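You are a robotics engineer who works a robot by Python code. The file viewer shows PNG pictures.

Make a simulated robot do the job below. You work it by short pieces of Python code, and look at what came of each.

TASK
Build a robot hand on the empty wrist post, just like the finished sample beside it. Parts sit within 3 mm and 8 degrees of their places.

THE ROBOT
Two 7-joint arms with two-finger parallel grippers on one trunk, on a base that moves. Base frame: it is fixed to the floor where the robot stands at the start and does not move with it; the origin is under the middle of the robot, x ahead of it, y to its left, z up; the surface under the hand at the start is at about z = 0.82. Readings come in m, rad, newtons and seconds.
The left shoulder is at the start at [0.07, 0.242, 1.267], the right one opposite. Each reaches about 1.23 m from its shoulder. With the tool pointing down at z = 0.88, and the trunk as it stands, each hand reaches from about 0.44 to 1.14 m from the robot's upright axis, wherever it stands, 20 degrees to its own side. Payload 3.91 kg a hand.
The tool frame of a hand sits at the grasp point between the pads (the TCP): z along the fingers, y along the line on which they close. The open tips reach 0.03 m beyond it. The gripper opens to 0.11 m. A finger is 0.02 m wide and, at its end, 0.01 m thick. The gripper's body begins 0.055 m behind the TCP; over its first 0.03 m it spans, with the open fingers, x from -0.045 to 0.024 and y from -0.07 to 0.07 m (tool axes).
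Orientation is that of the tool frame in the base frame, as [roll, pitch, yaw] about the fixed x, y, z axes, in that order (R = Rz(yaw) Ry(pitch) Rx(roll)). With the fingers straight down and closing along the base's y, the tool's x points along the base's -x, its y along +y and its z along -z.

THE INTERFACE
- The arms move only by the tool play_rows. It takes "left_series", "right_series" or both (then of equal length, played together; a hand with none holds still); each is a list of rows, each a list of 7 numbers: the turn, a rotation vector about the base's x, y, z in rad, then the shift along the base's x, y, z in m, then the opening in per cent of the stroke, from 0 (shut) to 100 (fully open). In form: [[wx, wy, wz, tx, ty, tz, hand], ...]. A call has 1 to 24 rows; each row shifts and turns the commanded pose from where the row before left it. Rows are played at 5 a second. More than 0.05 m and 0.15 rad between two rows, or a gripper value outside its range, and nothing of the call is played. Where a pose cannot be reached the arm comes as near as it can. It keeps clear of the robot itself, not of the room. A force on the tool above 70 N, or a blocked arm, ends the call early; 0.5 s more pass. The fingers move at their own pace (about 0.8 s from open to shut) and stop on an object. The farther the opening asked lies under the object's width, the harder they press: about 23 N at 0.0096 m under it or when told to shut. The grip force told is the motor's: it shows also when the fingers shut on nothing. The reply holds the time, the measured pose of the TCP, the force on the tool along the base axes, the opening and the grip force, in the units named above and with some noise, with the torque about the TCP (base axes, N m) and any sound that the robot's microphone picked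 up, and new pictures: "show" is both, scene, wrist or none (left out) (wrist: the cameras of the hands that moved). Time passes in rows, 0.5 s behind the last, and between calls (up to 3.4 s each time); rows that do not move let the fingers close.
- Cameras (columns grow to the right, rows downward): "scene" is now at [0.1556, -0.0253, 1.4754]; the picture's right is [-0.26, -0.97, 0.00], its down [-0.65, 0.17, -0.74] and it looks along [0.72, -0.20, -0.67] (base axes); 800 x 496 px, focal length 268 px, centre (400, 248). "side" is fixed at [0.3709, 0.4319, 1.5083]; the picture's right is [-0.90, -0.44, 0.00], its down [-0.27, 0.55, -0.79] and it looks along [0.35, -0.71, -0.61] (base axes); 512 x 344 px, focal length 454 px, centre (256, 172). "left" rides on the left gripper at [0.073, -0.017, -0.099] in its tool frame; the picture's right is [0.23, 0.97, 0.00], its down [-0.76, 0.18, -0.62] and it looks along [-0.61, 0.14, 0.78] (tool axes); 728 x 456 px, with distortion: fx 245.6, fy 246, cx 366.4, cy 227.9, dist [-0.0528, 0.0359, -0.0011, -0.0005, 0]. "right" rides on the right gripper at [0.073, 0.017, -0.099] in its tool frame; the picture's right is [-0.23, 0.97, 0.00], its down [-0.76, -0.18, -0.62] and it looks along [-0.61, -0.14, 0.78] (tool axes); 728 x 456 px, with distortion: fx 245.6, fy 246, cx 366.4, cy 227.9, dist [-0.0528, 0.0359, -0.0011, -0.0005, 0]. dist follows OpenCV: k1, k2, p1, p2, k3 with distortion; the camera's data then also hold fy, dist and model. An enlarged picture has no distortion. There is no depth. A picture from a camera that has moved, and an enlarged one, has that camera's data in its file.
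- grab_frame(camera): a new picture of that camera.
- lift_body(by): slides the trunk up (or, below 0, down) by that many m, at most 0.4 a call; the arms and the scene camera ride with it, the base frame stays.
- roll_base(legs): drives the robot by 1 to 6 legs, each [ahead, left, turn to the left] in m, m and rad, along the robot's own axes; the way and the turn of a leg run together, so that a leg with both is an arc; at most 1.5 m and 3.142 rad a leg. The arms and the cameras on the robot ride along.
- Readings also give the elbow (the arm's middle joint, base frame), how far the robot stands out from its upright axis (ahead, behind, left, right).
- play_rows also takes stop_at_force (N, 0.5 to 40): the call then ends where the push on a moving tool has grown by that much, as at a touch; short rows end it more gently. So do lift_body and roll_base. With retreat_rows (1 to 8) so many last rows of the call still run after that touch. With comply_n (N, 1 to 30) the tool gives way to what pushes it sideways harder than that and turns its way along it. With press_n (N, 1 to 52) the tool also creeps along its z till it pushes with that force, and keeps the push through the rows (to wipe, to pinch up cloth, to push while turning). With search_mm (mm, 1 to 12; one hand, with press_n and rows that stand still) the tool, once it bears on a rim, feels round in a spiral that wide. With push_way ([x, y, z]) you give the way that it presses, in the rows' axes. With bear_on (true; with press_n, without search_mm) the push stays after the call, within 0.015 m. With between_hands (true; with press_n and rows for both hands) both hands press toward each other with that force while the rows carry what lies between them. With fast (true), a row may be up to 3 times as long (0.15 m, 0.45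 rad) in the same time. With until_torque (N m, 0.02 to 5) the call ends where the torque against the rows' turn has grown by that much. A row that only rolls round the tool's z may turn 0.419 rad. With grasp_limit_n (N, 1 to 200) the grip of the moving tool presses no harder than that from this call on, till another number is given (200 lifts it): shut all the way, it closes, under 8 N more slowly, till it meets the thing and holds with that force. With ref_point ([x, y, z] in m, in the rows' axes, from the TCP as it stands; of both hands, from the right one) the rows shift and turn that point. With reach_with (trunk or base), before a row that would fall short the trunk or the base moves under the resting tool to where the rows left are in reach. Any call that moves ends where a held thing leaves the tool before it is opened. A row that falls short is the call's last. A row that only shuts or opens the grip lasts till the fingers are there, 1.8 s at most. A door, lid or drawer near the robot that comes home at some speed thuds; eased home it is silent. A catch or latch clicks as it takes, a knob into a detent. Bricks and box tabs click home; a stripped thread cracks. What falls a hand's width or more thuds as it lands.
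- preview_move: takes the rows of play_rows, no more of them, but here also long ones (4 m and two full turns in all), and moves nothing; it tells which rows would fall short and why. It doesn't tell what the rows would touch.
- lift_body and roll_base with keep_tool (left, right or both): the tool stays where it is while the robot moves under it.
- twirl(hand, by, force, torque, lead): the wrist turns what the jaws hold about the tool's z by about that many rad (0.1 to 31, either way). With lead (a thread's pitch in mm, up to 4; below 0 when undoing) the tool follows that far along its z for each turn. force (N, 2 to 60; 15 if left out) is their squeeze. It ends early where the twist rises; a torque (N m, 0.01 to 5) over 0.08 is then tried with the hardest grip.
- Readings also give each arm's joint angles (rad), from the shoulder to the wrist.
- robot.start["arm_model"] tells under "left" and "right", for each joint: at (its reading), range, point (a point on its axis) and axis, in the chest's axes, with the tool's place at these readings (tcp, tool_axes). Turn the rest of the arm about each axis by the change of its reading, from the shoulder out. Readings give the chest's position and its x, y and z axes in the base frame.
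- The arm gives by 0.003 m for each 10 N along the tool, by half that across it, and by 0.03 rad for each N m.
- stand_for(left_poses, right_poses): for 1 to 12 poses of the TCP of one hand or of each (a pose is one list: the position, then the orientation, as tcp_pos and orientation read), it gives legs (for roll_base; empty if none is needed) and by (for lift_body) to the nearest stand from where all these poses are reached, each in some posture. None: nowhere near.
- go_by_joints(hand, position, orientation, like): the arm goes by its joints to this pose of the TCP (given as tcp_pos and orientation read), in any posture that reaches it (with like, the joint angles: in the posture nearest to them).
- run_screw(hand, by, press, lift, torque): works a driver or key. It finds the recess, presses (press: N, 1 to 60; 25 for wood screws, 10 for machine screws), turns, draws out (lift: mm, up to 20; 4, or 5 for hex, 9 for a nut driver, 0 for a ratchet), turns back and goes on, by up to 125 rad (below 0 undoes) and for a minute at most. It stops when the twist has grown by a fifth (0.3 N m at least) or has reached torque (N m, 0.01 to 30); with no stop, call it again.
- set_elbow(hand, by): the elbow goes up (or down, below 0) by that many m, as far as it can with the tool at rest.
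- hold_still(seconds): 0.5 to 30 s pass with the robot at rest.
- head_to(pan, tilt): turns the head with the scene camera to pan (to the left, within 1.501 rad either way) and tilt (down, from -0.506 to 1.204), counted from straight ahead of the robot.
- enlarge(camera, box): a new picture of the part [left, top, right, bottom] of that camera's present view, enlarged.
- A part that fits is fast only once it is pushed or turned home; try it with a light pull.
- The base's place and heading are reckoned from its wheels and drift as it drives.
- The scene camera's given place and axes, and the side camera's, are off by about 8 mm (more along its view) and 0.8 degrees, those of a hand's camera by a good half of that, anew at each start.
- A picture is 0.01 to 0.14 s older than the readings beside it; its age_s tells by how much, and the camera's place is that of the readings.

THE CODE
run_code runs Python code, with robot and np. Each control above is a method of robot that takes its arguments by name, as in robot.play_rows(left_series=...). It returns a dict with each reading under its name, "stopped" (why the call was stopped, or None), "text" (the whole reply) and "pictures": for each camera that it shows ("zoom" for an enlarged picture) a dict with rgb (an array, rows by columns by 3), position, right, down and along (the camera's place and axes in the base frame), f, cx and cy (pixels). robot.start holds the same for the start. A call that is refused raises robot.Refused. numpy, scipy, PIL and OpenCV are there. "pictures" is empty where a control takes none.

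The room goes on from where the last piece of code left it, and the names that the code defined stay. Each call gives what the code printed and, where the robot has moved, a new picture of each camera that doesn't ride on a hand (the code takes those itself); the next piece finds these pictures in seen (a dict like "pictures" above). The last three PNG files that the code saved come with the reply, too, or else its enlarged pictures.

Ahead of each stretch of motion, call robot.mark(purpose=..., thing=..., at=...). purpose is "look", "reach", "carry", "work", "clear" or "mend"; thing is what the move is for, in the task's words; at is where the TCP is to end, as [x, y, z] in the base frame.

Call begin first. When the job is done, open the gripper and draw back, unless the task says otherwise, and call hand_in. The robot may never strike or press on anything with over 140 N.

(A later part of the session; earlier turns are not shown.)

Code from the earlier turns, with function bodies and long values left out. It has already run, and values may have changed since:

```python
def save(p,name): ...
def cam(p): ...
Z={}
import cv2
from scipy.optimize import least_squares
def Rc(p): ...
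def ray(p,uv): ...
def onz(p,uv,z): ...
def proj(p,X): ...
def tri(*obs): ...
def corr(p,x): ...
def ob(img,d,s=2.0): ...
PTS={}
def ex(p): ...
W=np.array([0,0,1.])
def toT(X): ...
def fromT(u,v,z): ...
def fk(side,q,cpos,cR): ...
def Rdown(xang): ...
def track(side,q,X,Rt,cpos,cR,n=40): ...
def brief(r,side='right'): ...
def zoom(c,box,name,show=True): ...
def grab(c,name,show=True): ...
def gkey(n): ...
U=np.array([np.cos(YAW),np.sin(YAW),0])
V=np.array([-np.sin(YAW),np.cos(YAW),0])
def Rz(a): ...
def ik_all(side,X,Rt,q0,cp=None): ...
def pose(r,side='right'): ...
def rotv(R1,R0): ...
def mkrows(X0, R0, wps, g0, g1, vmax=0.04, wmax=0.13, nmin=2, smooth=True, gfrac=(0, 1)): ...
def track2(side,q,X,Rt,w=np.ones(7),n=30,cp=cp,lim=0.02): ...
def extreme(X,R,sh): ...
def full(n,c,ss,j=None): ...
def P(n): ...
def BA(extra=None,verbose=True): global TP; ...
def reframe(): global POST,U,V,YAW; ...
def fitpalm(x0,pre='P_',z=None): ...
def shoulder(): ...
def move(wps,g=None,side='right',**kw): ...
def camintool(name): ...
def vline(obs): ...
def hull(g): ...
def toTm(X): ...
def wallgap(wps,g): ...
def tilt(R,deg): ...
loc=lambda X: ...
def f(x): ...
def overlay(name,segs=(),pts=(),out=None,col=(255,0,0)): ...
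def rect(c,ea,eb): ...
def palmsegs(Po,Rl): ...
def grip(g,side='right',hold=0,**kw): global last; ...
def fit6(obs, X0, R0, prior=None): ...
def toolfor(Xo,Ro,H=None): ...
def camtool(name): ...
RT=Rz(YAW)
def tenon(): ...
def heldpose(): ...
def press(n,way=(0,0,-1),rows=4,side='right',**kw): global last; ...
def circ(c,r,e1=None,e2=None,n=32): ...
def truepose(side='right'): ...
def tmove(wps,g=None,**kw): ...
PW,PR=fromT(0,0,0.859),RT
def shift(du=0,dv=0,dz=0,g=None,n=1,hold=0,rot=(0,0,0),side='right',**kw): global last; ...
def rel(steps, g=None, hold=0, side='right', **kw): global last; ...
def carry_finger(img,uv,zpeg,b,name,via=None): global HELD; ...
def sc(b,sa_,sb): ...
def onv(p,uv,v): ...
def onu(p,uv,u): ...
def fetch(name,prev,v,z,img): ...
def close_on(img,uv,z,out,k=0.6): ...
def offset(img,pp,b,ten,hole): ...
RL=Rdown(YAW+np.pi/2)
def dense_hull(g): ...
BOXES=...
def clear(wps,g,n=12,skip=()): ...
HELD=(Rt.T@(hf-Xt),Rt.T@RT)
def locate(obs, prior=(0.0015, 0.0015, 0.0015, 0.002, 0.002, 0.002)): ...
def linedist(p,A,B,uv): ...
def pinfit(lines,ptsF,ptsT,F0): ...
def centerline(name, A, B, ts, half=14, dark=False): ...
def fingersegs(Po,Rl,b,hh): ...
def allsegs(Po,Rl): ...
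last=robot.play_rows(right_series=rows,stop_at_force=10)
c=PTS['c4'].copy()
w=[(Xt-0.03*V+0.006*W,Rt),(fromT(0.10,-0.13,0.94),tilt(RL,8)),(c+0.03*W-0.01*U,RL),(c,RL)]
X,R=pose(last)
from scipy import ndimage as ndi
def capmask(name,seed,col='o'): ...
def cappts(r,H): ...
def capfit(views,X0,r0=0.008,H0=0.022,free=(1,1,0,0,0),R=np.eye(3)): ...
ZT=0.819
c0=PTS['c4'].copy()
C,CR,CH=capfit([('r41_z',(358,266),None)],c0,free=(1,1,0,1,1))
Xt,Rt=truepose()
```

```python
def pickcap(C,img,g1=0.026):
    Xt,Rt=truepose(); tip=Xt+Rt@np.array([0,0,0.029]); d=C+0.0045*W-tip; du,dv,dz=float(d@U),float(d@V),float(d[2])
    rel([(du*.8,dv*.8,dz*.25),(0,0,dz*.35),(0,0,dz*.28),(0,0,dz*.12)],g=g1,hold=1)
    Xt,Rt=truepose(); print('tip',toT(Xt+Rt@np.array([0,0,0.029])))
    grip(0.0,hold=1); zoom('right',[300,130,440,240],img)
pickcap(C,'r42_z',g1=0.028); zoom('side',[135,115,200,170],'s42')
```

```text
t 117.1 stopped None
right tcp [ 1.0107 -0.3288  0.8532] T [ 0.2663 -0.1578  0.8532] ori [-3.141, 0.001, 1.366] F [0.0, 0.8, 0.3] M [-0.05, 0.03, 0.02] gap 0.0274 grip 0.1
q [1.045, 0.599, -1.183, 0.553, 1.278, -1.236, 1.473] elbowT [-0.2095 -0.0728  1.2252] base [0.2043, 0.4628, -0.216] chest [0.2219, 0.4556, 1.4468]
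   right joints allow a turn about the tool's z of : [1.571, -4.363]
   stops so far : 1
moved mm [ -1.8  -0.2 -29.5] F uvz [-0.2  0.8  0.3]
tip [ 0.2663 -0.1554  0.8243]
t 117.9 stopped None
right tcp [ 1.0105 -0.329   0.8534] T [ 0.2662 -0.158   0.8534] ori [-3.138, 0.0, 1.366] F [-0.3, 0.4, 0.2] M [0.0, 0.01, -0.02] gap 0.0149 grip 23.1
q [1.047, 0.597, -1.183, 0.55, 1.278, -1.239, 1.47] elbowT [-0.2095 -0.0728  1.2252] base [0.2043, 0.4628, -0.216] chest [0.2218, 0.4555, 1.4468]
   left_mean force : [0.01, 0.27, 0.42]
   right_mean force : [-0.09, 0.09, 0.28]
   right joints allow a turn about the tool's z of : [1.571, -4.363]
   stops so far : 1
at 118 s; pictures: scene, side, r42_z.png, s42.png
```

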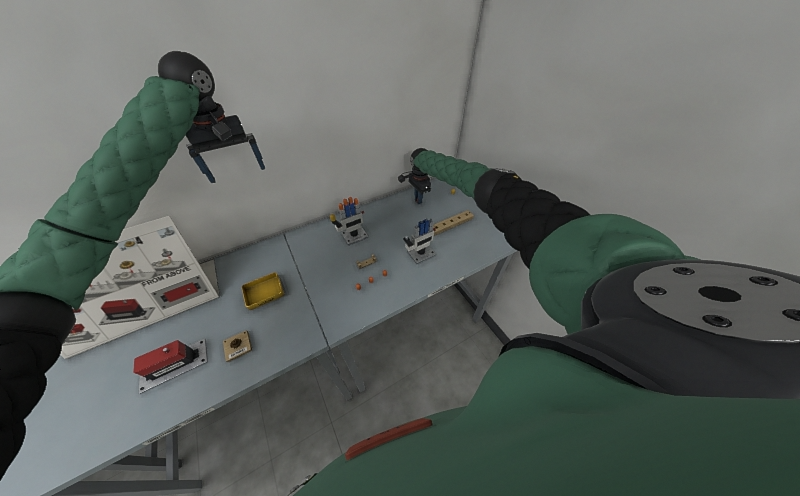

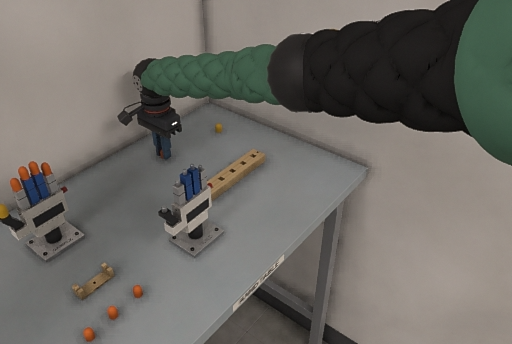

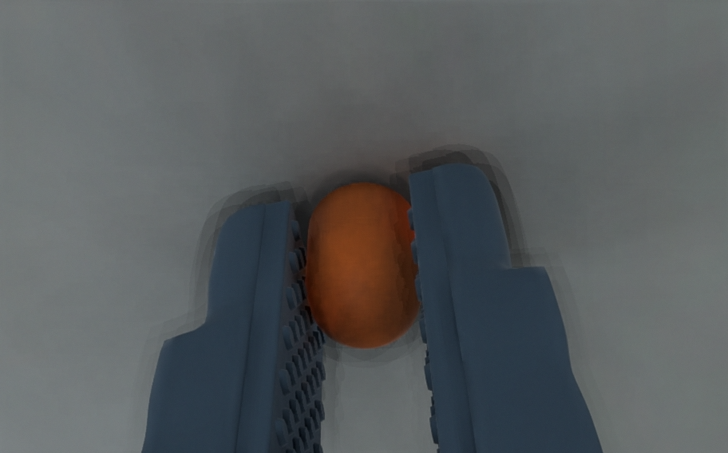

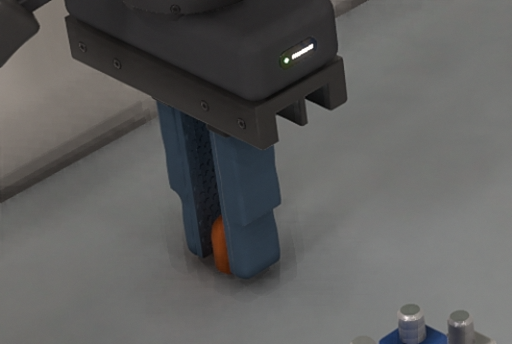

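```python
ANG=list(range(45,300,15))
def hold_cap(img,seed,C,r=None,H=None):
    global HELD
    Xt,Rt=truepose(); C2,_,_=capfit([(img,seed,ANG)],C,r or CR,H or CH,free=(1,1,0,0,0))
    HELD=(Rt.T@(C2-Xt),Rt.T@RT); print('held',HELD[0]); return C2
C=hold_cap('r42_z',(360,265),C)
PEG={'gr':(-.03,0.9863),'br':(-.01,1.0005),'bl':(.01,1.0005),'gl':(.03,0.9863),'th':(0.0693,0.9507)}
b,zp=PEG['gr']
w=[toolfor(x,RT) for x in [C+0.04*W-0.005*U,fromT(0.12,-0.11,0.96),fromT(0.025,-0.055,1.012),fromT(0,b-0.003,zp+0.02),fromT(0,b-0.0005,zp+0.009)]]
print(clear([truepose()]+w,0.015))
robot.mark(purpose="carry",thing="orange cap onto the right grey finger",at=toolfor(fromT(0,b,zp-0.012),RT)[0].tolist())
tmove(w,vmax=0.033,hold=2)
zoom('right',[300,130,440,240],'r43_z'); zoom('side',[165,135,235,195],'s43'); zoom('right',[270,20,470,220],'r43_w')
```

```text
cap [ 0.2657 -0.1564  0.819 ] r 7.86 H 23.32 rms px 1.08
held [-0.0008 -0.0003  0.0345]
{'palm': 68, 'thumb': 83, 'f_gl': 44, 'f_b': 2, 'f_gr': 14, 'sample': 162, 'rack': 104, 'plate': 158, 'table': 5, 'wall': 235, 'back': 50}
t 121.5 stopped None
right tcp [ 0.7763 -0.1485  1.0296] T [-0.0002 -0.0297  1.0296] ori [-3.14, 0.0, 1.364] F [0.7, -0.3, -0.5] M [0.01, -0.03, 0.0] gap 0.0149 grip 22.3
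q [0.944, 1.194, -1.223, 1.852, 1.285, -1.398, 2.197] elbowT [-0.4317 -0.2828  1.3222] base [0.2043, 0.4628, -0.216] chest [0.2182, 0.4561, 1.4466]
   left_mean force : [0.09, -0.04, 0.3]
   right_mean force : [0.03, 0.19, -0.2]
   right joints allow a turn about the tool's z of : [0.873, -5.236]
   stops so far : 1
err mm (u,v,z) [-0.7  2.5 -0.1] rot err deg [-0.02 -0.11 -0.11] rows 15
TRUE T [ 0.0017 -0.0279  1.0263] err [ 1.3  1.9 -3.5] [-0.06 -0.14 -0.12]
at 121 s; pictures: scene, side, r43_z.png, s43.png, r43_w.png
```

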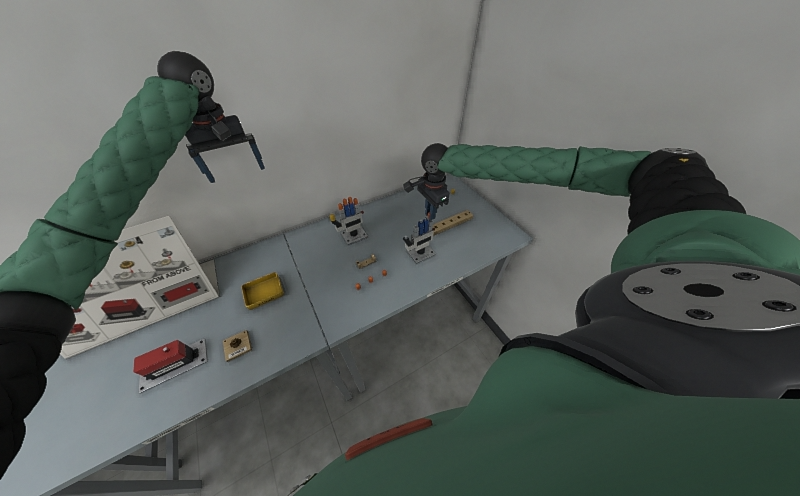

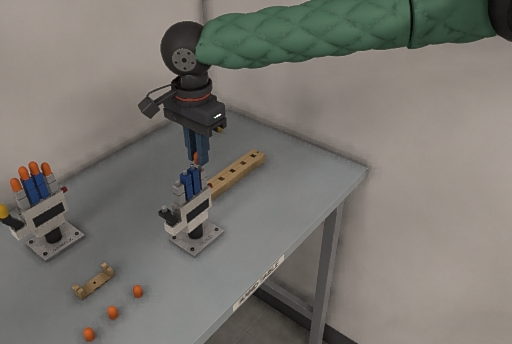

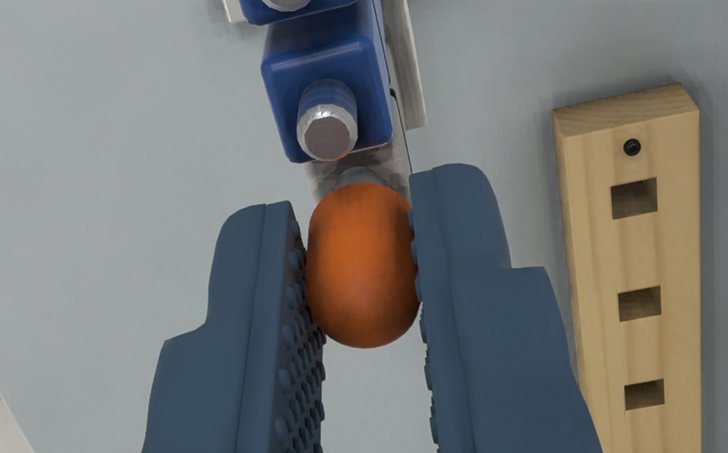

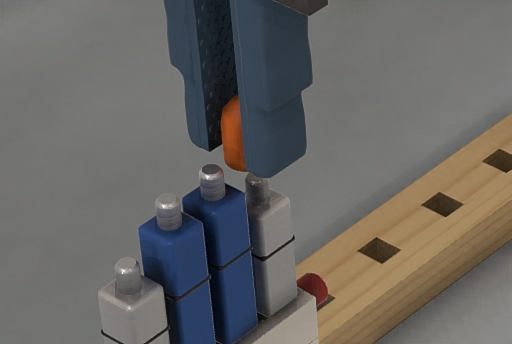

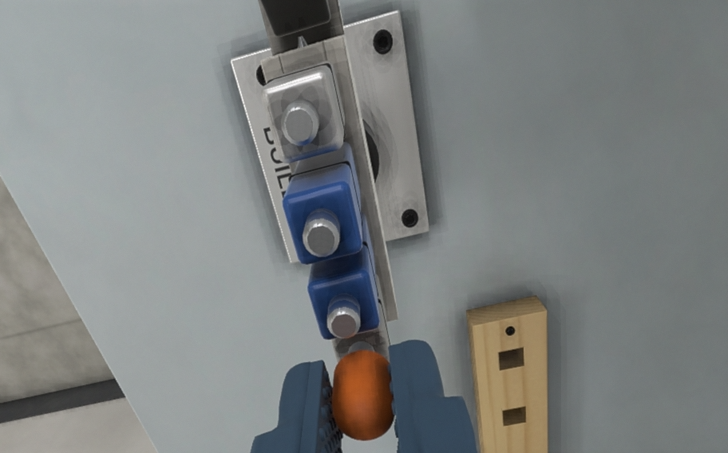

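```python
locate([('r43_w',PTS['bBL'],(383,41),1),('r43_w',PTS['bBR'],(410,218),1),('r43_w',PTS['rs'],(510,330),1),('r43_z',PTS['rs'],(632,147),1.5),('r43_w',PTS['bpBL'],(400,11),1.5),('r43_w',PTS['bpFL'],(231,60),1.5)],prior=(.0015,.0015,.0015,.001,.001,.001))
pg={}
for k,a,b_ in [('gl',(300,125),(127,263)),('bl',(321,239),(167,200)),('br',(343,324),(211,171))]:
    X,e=tri((P('r43_w'),a),(P('s43'),b_)); pg[k]=X; print(k,toT(X),e)
print('br',toT(onz(P('r43_z'),(327,138),pg['br'][2])))
zg=pg['gl'][2]
print('gr side',toT(onz(P('s43'),(256,180),zg)),'gl side',toT(onz(P('s43'),(127,263),zg)))
Xt,Rt=truepose(); C0=Xt+Rt@HELD[0]; print('expected',toT(C0))
Cn,_,_=capfit([('r43_z',(360,265),ANG),('s43',(232,135),[120,135,150,165,180,195,210,225,240])],C0,CR,CH,free=(1,1,1,0,0))
zoom('right',[335,150,395,200],'r43_y',False)
overlay('r43_y',circ(fromT(0.0003,-0.03,zg),0.004)+circ(fromT(0.0003,-0.03,zg-0.006),0.004)+circ(pg['br'],0.004)+circ(Cn,CR),out='o1')
```

```text
cam fix [-0.78  1.08 -1.88 -0.05 -0.15  0.15] res [ 0.5  0.5  0.1  0.1  0.1  1.   0.   0.1 -1.3 -1.   0.1 -1.  -0.5  0.7 -1.3 -0.1 -0.1  0.2]
gl [-0.0003  0.0301  0.9868] [0.1, 0.1]
bl [-0.0003  0.0104  1.0004] [0.1, 0.1]
br [-0.0002 -0.0096  1.0003] [0.1, 0.1]
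br [-0.0002 -0.01    1.0003]
gr side [-0.0017 -0.0279  0.9868] gl side [-0.0004  0.0299  0.9868]
expected [ 0.0014 -0.0286  0.9918]
cap [ 0.0008 -0.0274  0.9952] r 7.86 H 23.32 rms px 1.1
at 121 s; pictures: o1.png
```

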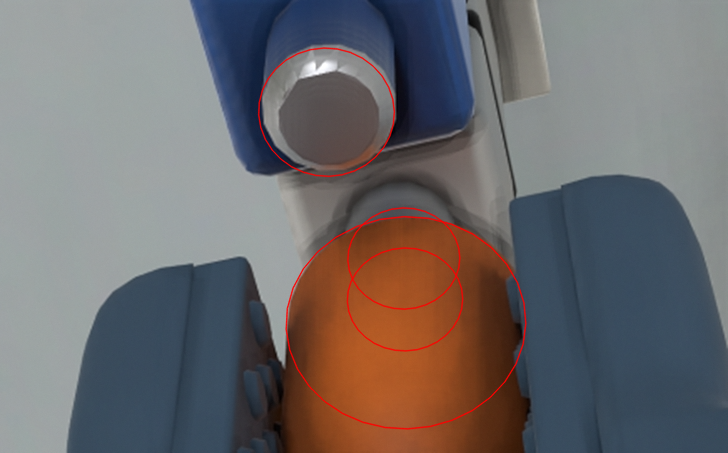

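```python
print('peg base edge',toT(onz(P('r43_y'),(395,181),0.9748)))
T=fromT(-0.0003,-0.0298,0.9748); d=T-Cn; du,dv,dz=float(d@U),float(d@V),float(d[2]); print(du,dv,dz)
r=rel([(du*.85,dv*.85,-0.002),(0,0,-0.002)]+[(0,0,(dz+0.002)/5)]*5,stop_at_force=8)
zoom('right',[300,130,440,240],'r44_z'); zoom('side',[165,135,235,195],'s44')
```

```text
peg base edge [ 0.0005 -0.0268  0.9748]
-0.001109248906793116 -0.0024362498245499116 -0.020412778289958577
t 123.2 stopped None
right tcp [ 0.7743 -0.1514  1.0119] T [-0.0016 -0.0329  1.0119] ori [-3.14, -0.002, 1.364] F [-1.2, -0.3, 6.2] M [0.06, 0.02, -0.01] gap 0.0149 grip 23.4
q [0.923, 1.189, -1.227, 1.833, 1.274, -1.374, 2.187] elbowT [-0.4329 -0.2828  1.3139] base [0.2043, 0.4628, -0.216] chest [0.2185, 0.4561, 1.4452]
   right joints allow a turn about the tool's z of : [0.873, -5.236]
   heard : snap
   stops so far : 1
moved mm [ -1.4  -3.3 -17.7] F uvz [-1.1 -0.5  6.2]
at 123 s; pictures: scene, side, r44_z.png, s44.png
```

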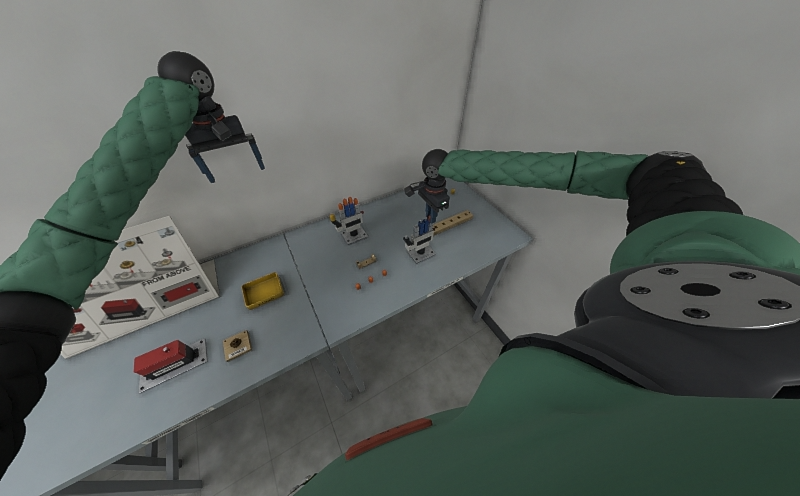

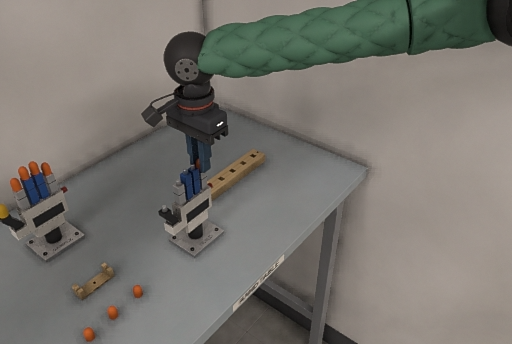

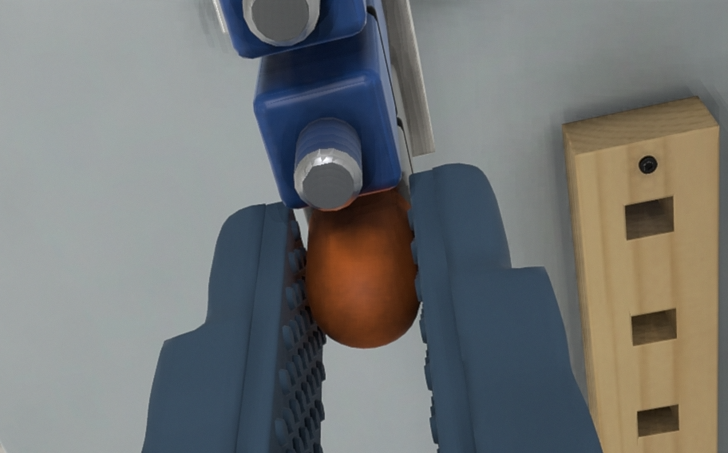

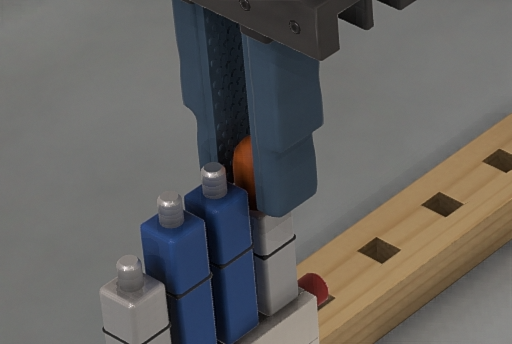

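```python
def release(thing,up=0.004,g=0.031):
    robot.mark(purpose="clear",thing=thing,at=(pose(last)[0]+0.04*W).tolist())
    return rel([(0,0,up)],g=g,hold=1)
BOXES['f_gr']=([-.008,-.038,.93],[.008,-.022,.999])
def tocap(k,img,ztop):
    Xt,Rt=truepose(); c=PTS[k].copy(); c[2]=0.882
    robot.mark(purpose="reach",thing="orange fingertip cap",at=[float(c[0]),float(c[1]),0.852])
    t=toT(Xt); tc=toT(c)
    w=[(fromT(t[0],t[1],ztop),RL),(fromT(-0.015,0.08,ztop),RL),(fromT(tc[0],tc[1]-0.008,0.975),RL),(c,RL)]
    print(clear([(Xt,Rt)]+w,0.034))
    tmove(w,g=0.034,vmax=0.035,hold=2); zoom('right',[290,90,450,230],img)
release("orange cap")
tocap('c3','r45_z',1.048); zoom('side',[160,150,240,225],'s45')
```

```text
t 124.1 stopped None
right tcp [ 0.7744 -0.1518  1.0121] T [-0.0014 -0.0333  1.0121] ori [3.136, 0.001, 1.365] F [-0.2, -0.2, 0.7] M [-0.04, 0.03, 0.0] gap 0.0309 grip 0.0
q [0.923, 1.19, -1.225, 1.838, 1.265, -1.37, 2.19] elbowT [-0.4326 -0.2831  1.3143] base [0.2043, 0.4628, -0.216] chest [0.2183, 0.4557, 1.4462]
   right joints allow a turn about the tool's z of : [0.873, -5.061]
   stops so far : 1
moved mm [ 0.2 -0.4  0.2] F uvz [-0.2 -0.2  0.7]
{'palm': 49, 'thumb': 46, 'f_gl': 32, 'f_b': 9, 'f_gr': 9, 'sample': 171, 'rack': 151, 'plate': 121, 'table': 34, 'wall': 360, 'back': 316}
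t 126.9 stopped None
right tcp [0.796  0.0527 0.8846] T [-0.0224  0.1713  0.8846] ori [-3.138, -0.001, 1.356] F [-0.3, -0.1, 0.3] M [0.01, 0.0, 0.03] gap 0.0331 grip 0.0
q [0.831, 0.895, -1.326, 1.838, 1.035, -1.358, 2.508] elbowT [-0.3486 -0.1951  1.206 ] base [0.2043, 0.4628, -0.216] chest [0.2203, 0.4563, 1.4448]
   left_mean force : [-0.53, -0.08, -0.18]
   right_mean force : [-0.19, 0.21, -0.46]
   right joints allow a turn about the tool's z of : [0.524, -5.585]
   stops so far : 1
err mm (u,v,z) [0.9 0.4 1.3] rot err deg [ 0.11  0.09 -0.32] rows 14
TRUE T [-0.021   0.1727  0.8837] err [ 1.3 -0.1  1.7] [-0.    0.11 -0.44]
at 127 s; pictures: scene, side, r45_z.png, s45.png
```

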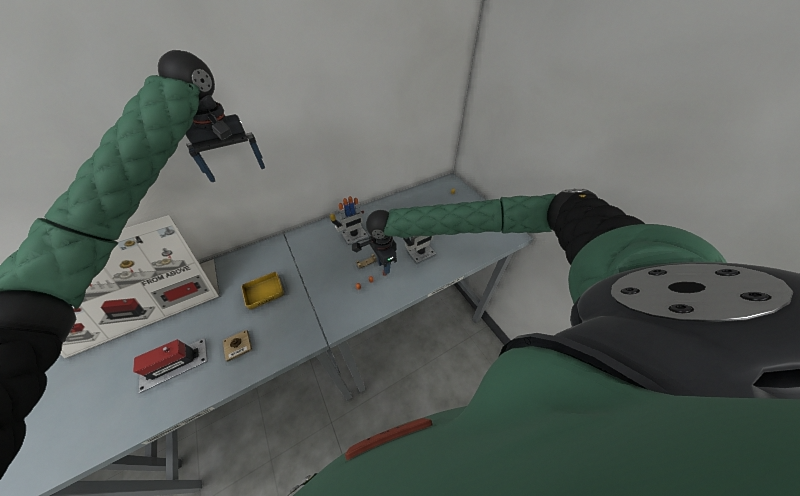

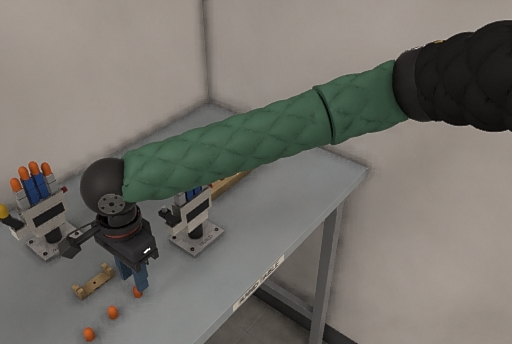

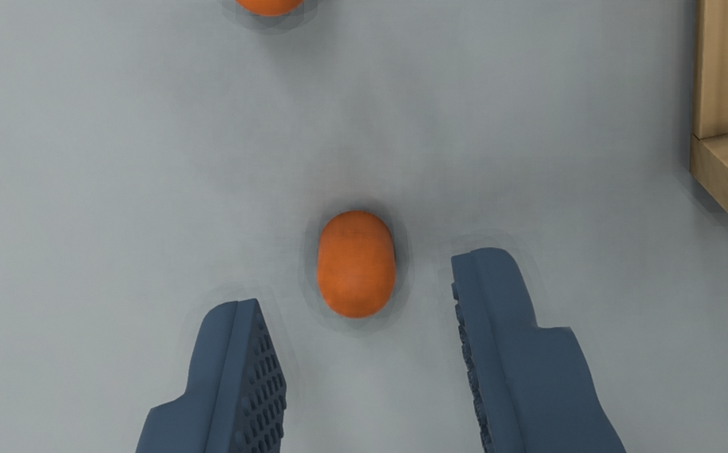

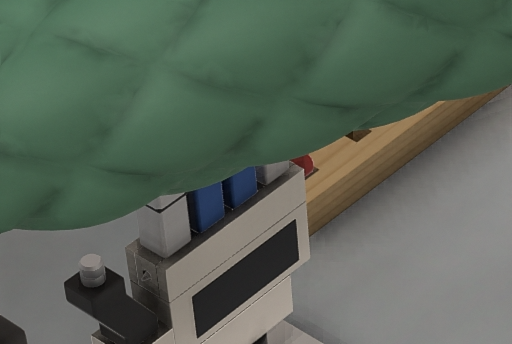

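```python
c0=PTS['c3'].copy(); c0[2]=ZT
C,_,_=capfit([('r45_z',(356,264),None)],c0,CR,CH,free=(1,1,1,0,0)); print(C[2]); 
C,_,_=capfit([('r45_z',(356,264),None)],c0,CR,CH,free=(1,1,0,0,0))
pickcap(C,'r46_z',g1=0.028)
C=hold_cap('r46_z',(360,265),C)
```

```text
cap [-0.0225  0.1716  0.8191] r 7.86 H 23.32 rms px 0.32
0.8190834114366676
cap [-0.0225  0.1716  0.819 ] r 7.86 H 23.32 rms px 0.32
t 128.3 stopped None
right tcp [0.7954 0.0522 0.8533] T [-0.0229  0.1706  0.8533] ori [-3.136, -0.003, 1.356] F [-0.3, 0.7, 0.6] M [0.04, -0.03, 0.01] gap 0.0281 grip 0.1
q [0.808, 0.878, -1.344, 1.794, 1.012, -1.316, 2.498] elbowT [-0.3453 -0.19    1.1967] base [0.2043, 0.4628, -0.216] chest [0.2181, 0.457, 1.4451]
   right joints allow a turn about the tool's z of : [0.524, -5.585]
   stops so far : 1
moved mm [ -0.5  -0.6 -31.3] F uvz [-0.4  0.6  0.6]
tip [-0.0204  0.1709  0.8226]
t 129.3 stopped None
right tcp [0.7955 0.0517 0.8536] T [-0.0227  0.1702  0.8536] ori [-3.134, 0.0, 1.357] F [0.3, 0.6, -0.9] M [-0.02, -0.03, -0.01] gap 0.0154 grip 23.0
q [0.808, 0.878, -1.344, 1.794, 1.014, -1.316, 2.496] elbowT [-0.3481 -0.1888  1.1942] base [0.2043, 0.4628, -0.216] chest [0.2182, 0.457, 1.4451]
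   left_mean force : [-0.01, -0.02, -0.09]
   right_mean force : [-0.02, 0.1, -0.24]
   right joints allow a turn about the tool's z of : [0.524, -5.585]
   stops so far : 1
cap [-0.0216  0.1723  0.819 ] r 7.86 H 23.32 rms px 0.85
held [-0.0001 -0.0003  0.0341]
at 129 s; pictures: scene, side, r46_z.png
```

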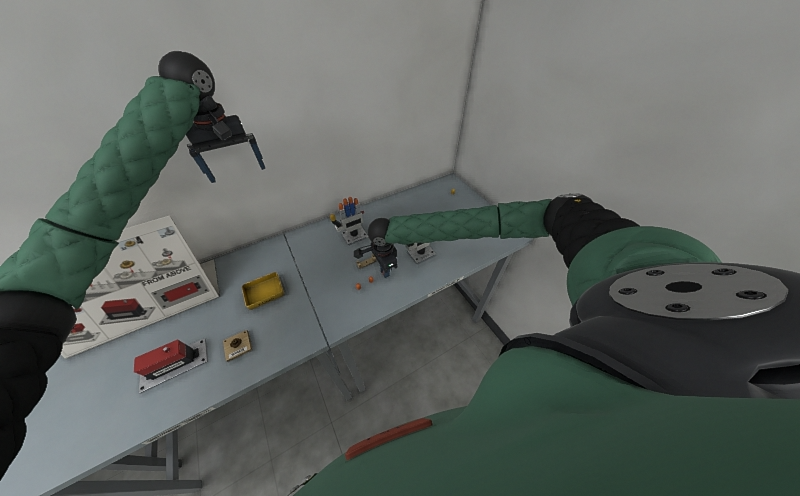

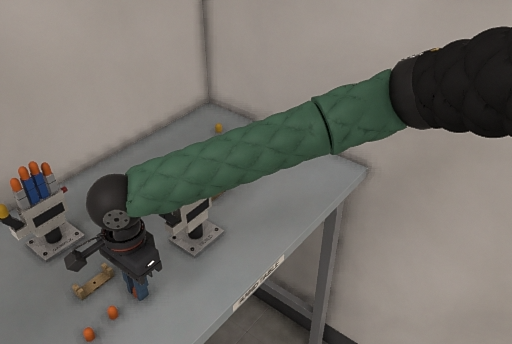

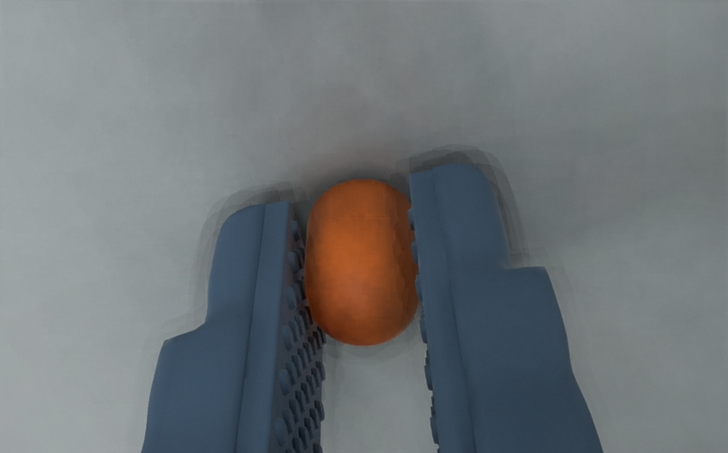

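```python
def carrycap(k,name,hov=0.014,side_box=(160,125,230,185),tag=''):
    b,zp=PEG[k]; Xt,Rt=truepose(); C=Xt+Rt@HELD[0]; t=toT(C); zt=max(1.022,zp+hov+0.006)
    w=[toolfor(x,RT) for x in [C+0.04*W,fromT(-0.018,min(t[1],0.2)-0.03,0.975),fromT(-0.008,0.075,zt),fromT(0,b+0.008,zt),fromT(-0.0003,b,zp+hov)]]
    print(clear([(Xt,Rt)]+w,0.015))
    robot.mark(purpose="carry",thing=name,at=toolfor(fromT(0,b,zp-0.012),RT)[0].tolist())
    tmove(w,vmax=0.033,hold=2)
    zoom('right',[300,130,440,240],'r%s_z'%tag); zoom('side',list(side_box),'s%s'%tag); zoom('right',[270,20,470,220],'r%s_w'%tag)
carrycap('br',"orange cap onto the right blue finger",tag='47')
```

```text
{'palm': 61, 'thumb': 46, 'f_gl': 40, 'f_b': 19, 'f_gr': 21, 'sample': 168, 'rack': 195, 'plate': 113, 'table': 5, 'wall': 381, 'back': 315}
t 132.4 stopped None
right tcp [ 0.7766 -0.1291  1.0433] T [-0.0039 -0.0106  1.0433] ori [-3.135, -0.002, 1.355] F [0.1, -0.7, -0.1] M [-0.01, -0.03, -0.02] gap 0.0154 grip 23.0
q [0.949, 1.185, -1.203, 1.887, 1.288, -1.435, 2.241] elbowT [-0.4251 -0.2811  1.3201] base [0.2043, 0.4628, -0.216] chest [0.2202, 0.4569, 1.4446]
   left_mean force : [0.22, -0.14, 0.41]
   right_mean force : [0.0, -0.35, 0.37]
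   right joints allow a turn about the tool's z of : [0.698, -5.236]
   stops so far : 1
err mm (u,v,z) [-2.5  1.4 -5.8] rot err deg [ 0.1  -0.08 -0.11] rows 14
TRUE T [-0.0033 -0.0093  1.0436] err [-3.4  0.7 -5. ] [-0.06  0.   -0.06]
at 132 s; pictures: scene, side, r47_z.png, s47.png, r47_w.png
```

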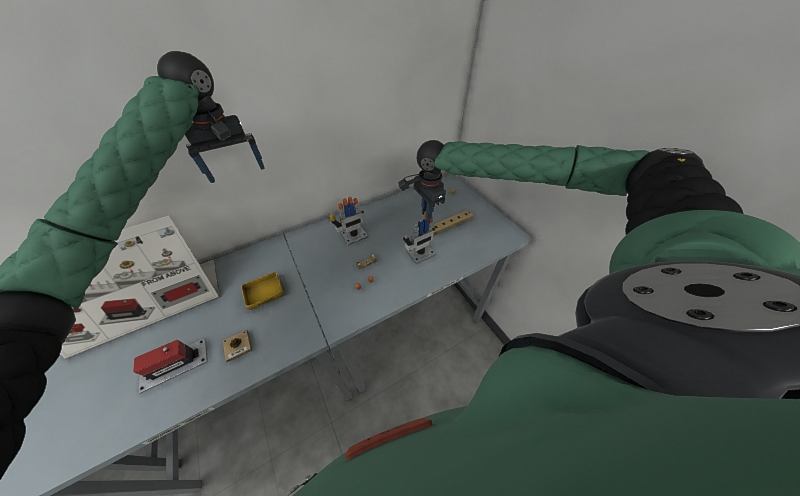

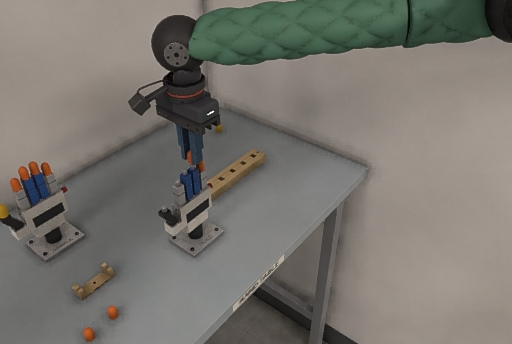

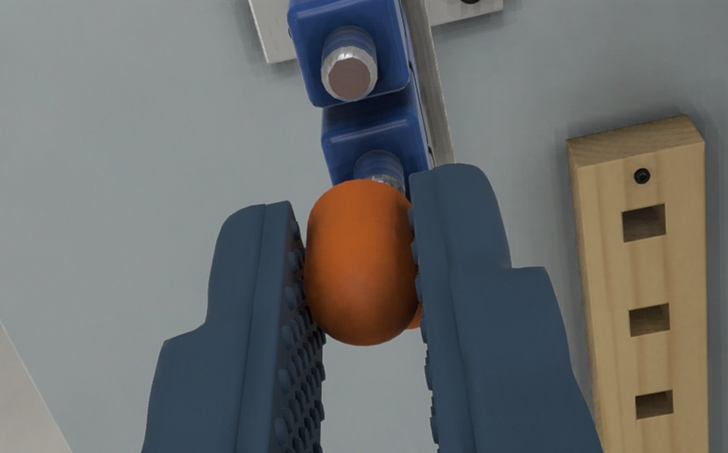

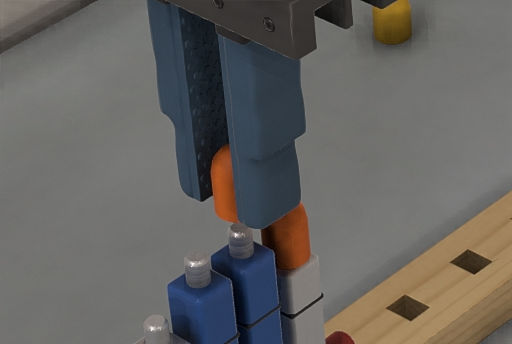

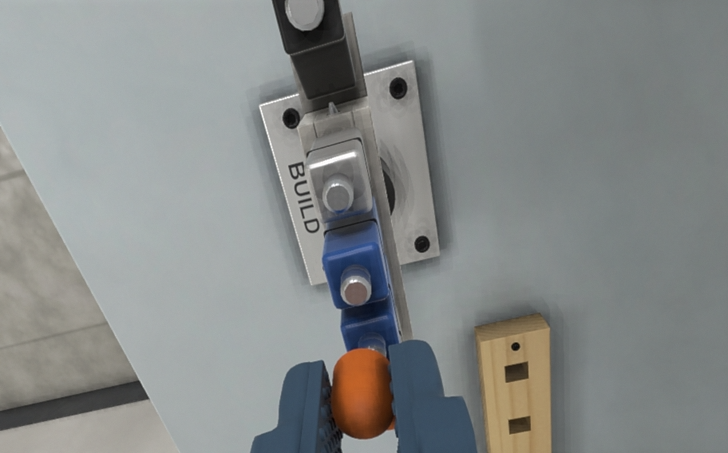

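```python
locate([('r47_w',PTS['bBL'],(398,88),1),('r47_w',PTS['bBR'],(422,244),1),('r47_w',PTS['bFL'],(291,118),1),('r47_w',PTS['rs'],(515,346),1),('r47_z',PTS['rs'],(642,176),1.5),('r47_w',PTS['bpBL'],(414,60),1.5),('r47_w',PTS['bpFL'],(259,105),1.5),('r47_w',PTS['bpFR'],(310,285),1.5)],prior=(.0015,.0015,.0015,.001,.001,.001))
for k,a,b_ in [('gl',(337,198),(156,321)),('bl',(356,293),(197,259))]:
    X,e=tri((P('r47_w'),a),(P('s47'),b_)); pg[k]=X; print(k,toT(X),e)
print('bl',toT(onz(P('r47_z'),(349,80),1.0004)),'br side',toT(onz(P('s47'),(239,229),1.0004)),'bl side',toT(onz(P('s47'),(197,259),1.0004)))
print('br base edge',toT(onz(P('r47_z'),(377,150),0.9886)),'bl base edge',toT(onz(P('r47_z'),(347,26),0.9886)),'thumb',toT(onz(P('r47_w'),(305,12),0.9507)))
Xt,Rt=truepose(); C0=Xt+Rt@HELD[0]; print('expected',toT(C0))
Cn,_,_=capfit([('r47_z',(360,265),list(range(75,300,15))),('s47',(222,185),[120,135,150,165,180,195,210,225,240])],C0,CR,CH,free=(1,1,1,0,0))
```

```text
cam fix [ 0.58 -0.69 -0.53  0.1   0.15 -0.04] res [ 0.3 -0.   0.1  0.1  0.2  0.3  0.4  0.5 -0.2 -0.3 -1.5 -0.3  0.2 -0.6  0.7  0.2  0.4 -0.5 -0.4  0.1  0.1 -0. ]
gl [-0.0006  0.0301  0.9867] [0.1, 0.1]
bl [-0.0003  0.0099  0.9995] [0.1, 0.1]
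bl [-0.0004  0.0099  1.0004] br side [-0.0004 -0.0093  1.0004] bl side [-0.0013  0.0106  1.0004]
br base edge [ 0.0003 -0.0067  0.9886] bl base edge [0.0001 0.0135 0.9886] thumb [-0.0004  0.0681  0.9507]
expected [-0.0038 -0.0094  1.0095]
cap [-0.0028 -0.0078  1.0109] r 7.86 H 23.32 rms px 1.12
at 132 s; pictures: none, as the robot has not moved
```

```python
def putcap(T,Cn,k=0.8,tag='',box=(160,125,230,185)):
    d=T-Cn; du,dv,dz=float(d@U),float(d@V),float(d[2]); print(du,dv,dz)
    r=rel([(du*k,dv*k,-0.002),(0,0,-0.002)]+[(0,0,(dz+0.003)/5)]*5,stop_at_force=8)
    zoom('right',[300,130,440,240],'r%s_z'%tag); zoom('side',list(box),'s%s'%tag); return r
r=putcap(fromT(-0.0002,-0.0102,0.9886),Cn,tag='48')
```

```text
0.0025833074586248898 -0.002363355981452867 -0.02226932208873167
t 134.2 stopped stopped in row 6 (right hand): the force on the tool changed by as much as was asked; the commanded pose now lies on the row's line, as far along as the tool got
right tcp [ 0.7805 -0.1344  1.0322] T [ 0.001  -0.015   1.0322] ori [-3.134, -0.004, 1.356] F [0.5, 0.5, -0.7] M [-0.01, -0.01, 0.01] gap 0.0154 grip 22.7
q [0.937, 1.178, -1.203, 1.868, 1.281, -1.424, 2.231] elbowT [-0.4248 -0.281   1.3134] base [0.2043, 0.4628, -0.216] chest [0.2188, 0.4557, 1.4452]
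   right joints allow a turn about the tool's z of : [0.698, -5.236]
   stops so far : 1
   stopped in row 6 (right hand) : the force on the tool changed by as much as was asked; the commanded pose now lies on the row's line, as far along as the tool got
moved mm [  4.9  -4.4 -11.1] F uvz [ 0.4  0.6 -0.7]
at 134 s; pictures: scene, side, r48_z.png, s48.png
```

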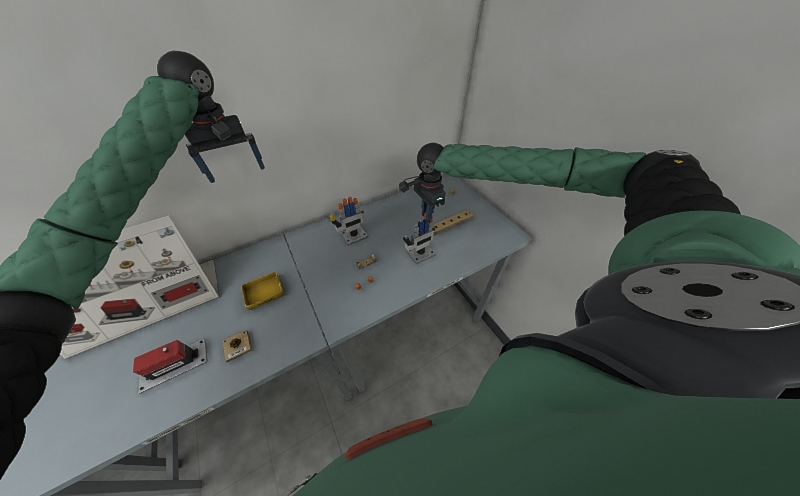

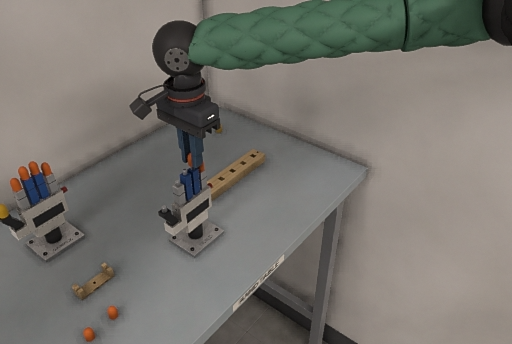

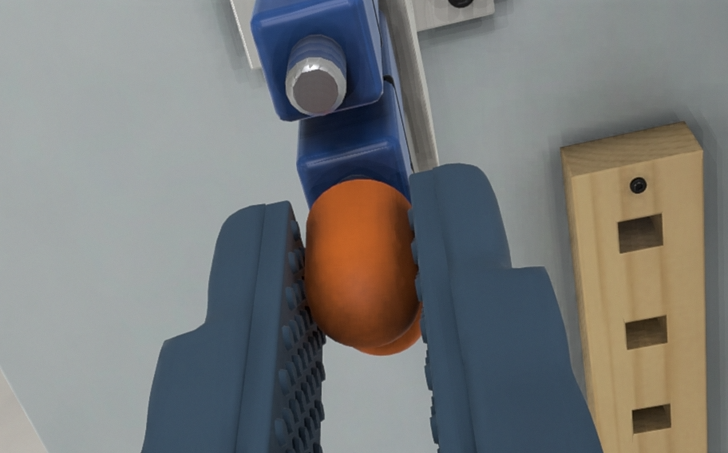

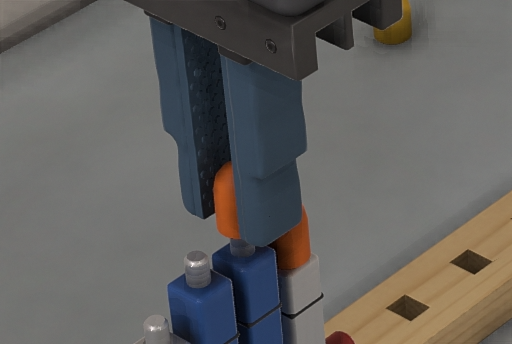

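```python
Xt,Rt=truepose(); C0=Xt+Rt@HELD[0]; print('expected',toT(C0))
locate([('r48_z',pg['bl']*[1,1,0]+[0,0,1.0002],(315,90),1.5),('r48_z',PTS['rs'],(638,185),1.5),('r48_z',PTS['rBL'],(683,122),3)],prior=(.0015,.0015,.0015,.001,.001,.001))
Cn,_,_=capfit([('r48_z',(360,255),list(range(165,300,15))),('s48',(224,200),[120,135,150,165,180,195,210,225,240])],C0,CR,CH,free=(1,1,1,0,0))
print('br corner',toT(onz(P('r48_z'),(297,160),0.9886)),toT(onz(P('r48_z'),(398,140),0.9886)),'bl corner',toT(onz(P('r48_z'),(251,18),0.9886)))
```

```text
expected [-0.0007 -0.0121  1.0006]
cam fix [ 1.18  0.98 -1.79 -0.94  0.21  0.76] res [-0.2 -0.9 -1.9 -1.7  5.1  8.1  0.8  0.7 -1.2 -0.9  0.2  0.8]
cap [ 0.001  -0.0116  1.0008] r 7.86 H 23.32 rms px 0.62
br corner [-0.0072 -0.0047  0.9886] [ 0.0084 -0.005   0.9886] bl corner [-0.0079  0.0172  0.9886]
at 134 s; pictures: none, as the robot has not moved
```

```python
locate([('r48_z',pg['bl']*[1,1,0]+[0,0,1.0002],(315,90),1.5),('r48_z',PTS['rs'],(638,185),1.5),('r48_z',PTS['rFL'],(561,148),3)],prior=(.0015,.0015,.0015,.001,.001,.001))
Cn,_,_=capfit([('r48_z',(360,255),list(range(165,300,15))),('s48',(224,200),[120,135,150,165,180,195,210,225,240])],C0,CR,CH,free=(1,1,1,0,0))
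d=fromT(-0.0001,-0.0102,0.9886)-Cn; du,dv=float(d@U),float(d@V); print(du,dv)
robot.mark(purpose="mend",thing="centre the orange cap on the blue peg",at=(pose(last)[0]+d).tolist())
r=rel([(du*0.8,dv*0.8,0.0008),(0,0,0)]+[(0,0,-0.003)]*5,stop_at_force=7)
zoom('right',[300,130,440,240],'r49_z'); zoom('side',[160,125,230,185],'s49')
```

```text
cam fix [ 1.16  0.67 -0.77 -1.12  0.07  0.4 ] res [-0.  -1.1 -1.1 -1.5  2.7  8.5  0.8  0.4 -0.5 -1.1  0.1  0.4]
cap [ 0.001  -0.0115  1.0008] r 7.86 H 23.32 rms px 0.53
-0.0011023008202034198 0.0013294126294167853
t 136.3 stopped None
right tcp [ 0.778  -0.1325  1.0263] T [-0.0019 -0.0137  1.0263] ori [-3.138, 0.0, 1.354] F [0.9, -0.2, 7.2] M [-0.04, -0.01, -0.01] gap 0.0154 grip 23.6
q [0.925, 1.173, -1.204, 1.861, 1.269, -1.412, 2.231] elbowT [-0.4225 -0.2798  1.3141] base [0.2043, 0.4628, -0.216] chest [0.2177, 0.4555, 1.4461]
   right joints allow a turn about the tool's z of : [0.698, -5.236]
   heard : snap
   stops so far : 1
moved mm [-2.8  1.3 -5.9] F uvz [ 0.9 -0.   7.2]
at 136 s; pictures: scene, side, r49_z.png, s49.png
```

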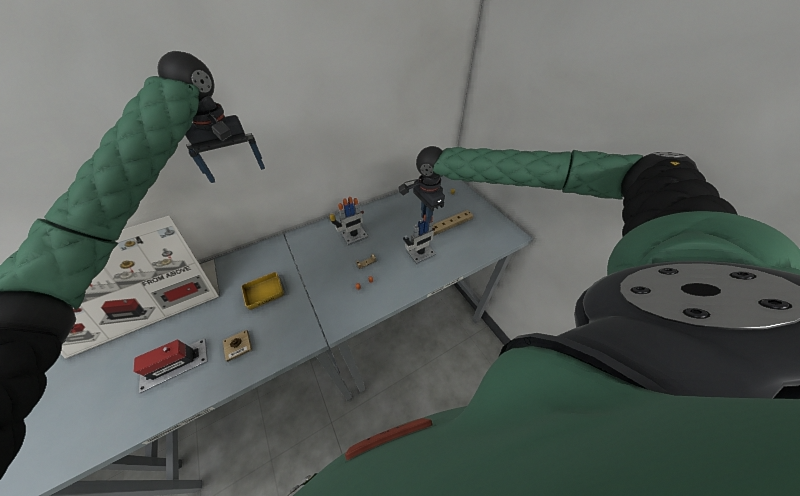

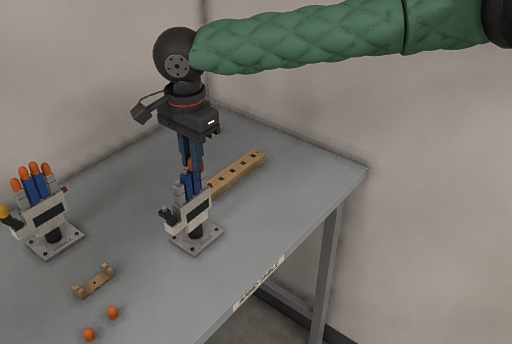

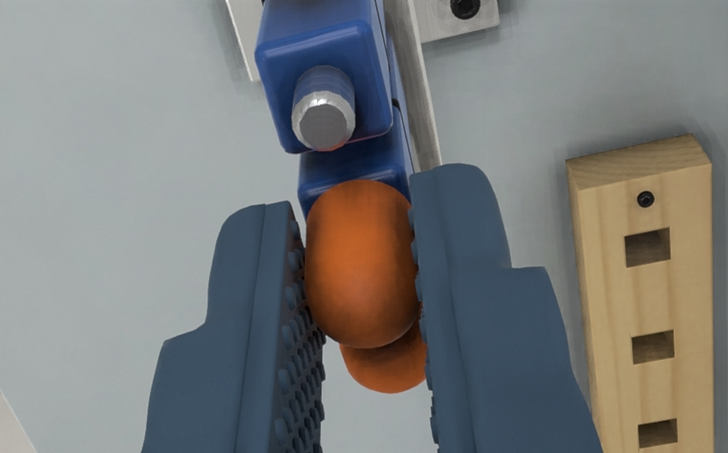

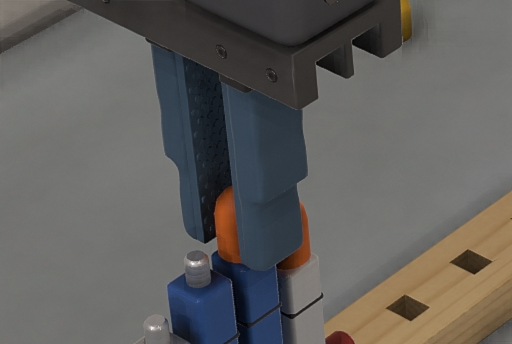

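```python
zoom('side',[175,150,215,190],'s49b'); zoom('side',[0,152,66,200],'s49s')
SU,SV=toT((PTS['sFL']+PTS['sBR']+PTS['sFR']+PTS['sBL'])/4)[:2]; print(SU,SV)
for b,z in[(.03,.975),(.01,.989),(-.01,.989),(-.03,.975)]:
    c0=fromT(SU,SV+b,z); seed=proj(P('s49s'),c0+0.013*W)[0]
    m=capmask('s49s',seed); print(b,m.sum()); capfit([('s49s',seed,[225,240,255,270,285,300,315])],c0,CR,CH,free=(0,0,1,0,0))
c0=fromT(0,-0.01,0.99); capfit([('s49b',proj(P('s49b'),c0+0.012*W+0.006*V+0.002*U)[0],[120,135,150,165,180,195,210,225,240])],c0,CR,CH,free=(0,0,1,0,0))
c0=fromT(0,-0.03,0.976); capfit([('s47',(295,235),[300,315,330,345,0,15,30,45,60,75,90])],c0,CR,CH,free=(0,0,1,0,0))
overlay('s49b',allsegs(PW,PR),out='o1')
```

```text
0.21974410555161802 0.19042124663302223
0.03 6362
cap [0.2197 0.2204 0.978 ] r 7.86 H 23.32 rms px 0.98
0.01 6234
cap [0.2197 0.2004 0.992 ] r 7.86 H 23.32 rms px 0.97
-0.01 5952
cap [0.2197 0.1804 0.9919] r 7.86 H 23.32 rms px 0.8
-0.03 5610
cap [0.2197 0.1604 0.9779] r 7.86 H 23.32 rms px 0.92
cap [ 0.     -0.01    0.9921] r 7.86 H 23.32 rms px 0.45
cap [ 0.     -0.03    0.9768] r 7.86 H 23.32 rms px 0.54
at 136 s; pictures: s49b.png, s49s.png, o1.png
```

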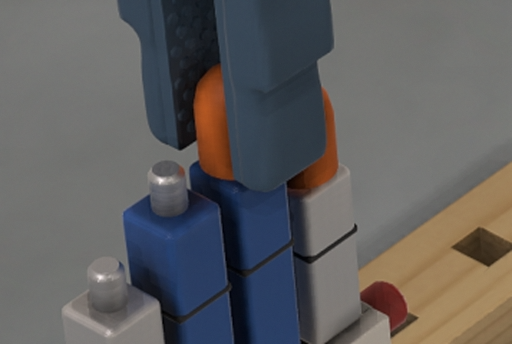

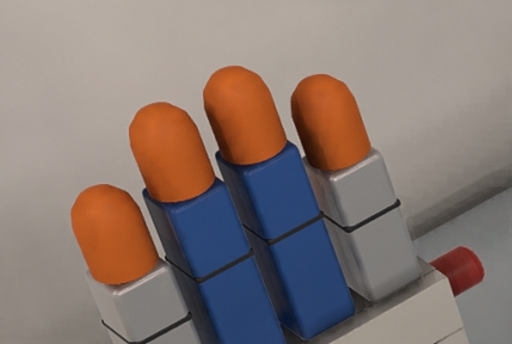

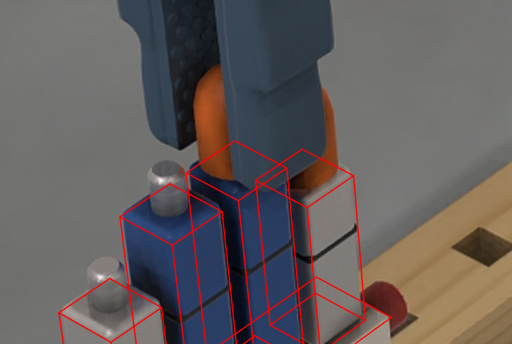

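```python
BOXES['f_b']=([-.008,-.018,.93],[.008,.018,1.016]); BOXES['f_gr']=([-.008,-.038,.93],[.008,-.022,1.002])
release("orange cap",up=0.008)
tocap('c2','r50_z',1.06)
```

```text
t 137.1 stopped None
right tcp [ 0.7785 -0.1313  1.0298] T [-0.0016 -0.0124  1.0298] ori [-3.136, -0.002, 1.354] F [-0.2, 0.4, -0.2] M [0.01, 0.03, -0.03] gap 0.0313 grip 0.0
q [0.929, 1.178, -1.199, 1.869, 1.274, -1.419, 2.232] elbowT [-0.4247 -0.2815  1.3122] base [0.2043, 0.4628, -0.216] chest [0.2185, 0.4553, 1.4455]
   right joints allow a turn about the tool's z of : [0.698, -5.236]
   stops so far : 1
moved mm [0.2 1.3 3.5] F uvz [-0.3  0.4 -0.2]
{'palm': 67, 'thumb': 64, 'f_gl': 28, 'f_b': 7, 'f_gr': 7, 'sample': 172, 'rack': 175, 'plate': 170, 'table': 34, 'wall': 379, 'back': 318}
t 139.9 stopped None
right tcp [0.8069 0.1084 0.8816] T [-0.0233  0.228   0.8816] ori [-3.135, 0.005, 1.365] F [0.4, 0.1, -0.1] M [0.02, 0.0, -0.01] gap 0.0336 grip 0.1
q [0.833, 0.812, -1.337, 1.838, 1.0, -1.401, 2.573] elbowT [-0.3223 -0.1631  1.1858] base [0.2043, 0.4628, -0.216] chest [0.2209, 0.457, 1.4462]
   left_mean force : [-0.46, 0.25, -0.12]
   right_mean force : [0.21, -0.38, -0.21]
   right joints allow a turn about the tool's z of : [0.524, -5.76]
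   stops so far : 1
err mm (u,v,z) [-0.3 -0.4 -1.5] rot err deg [-0.16  0.24  0.24] rows 14
TRUE T [-0.0223  0.23    0.8802] err [ 1.1  0.4 -1.8] [-0.18  0.35  0.04]
at 140 s; pictures: scene, side, r50_z.png
```

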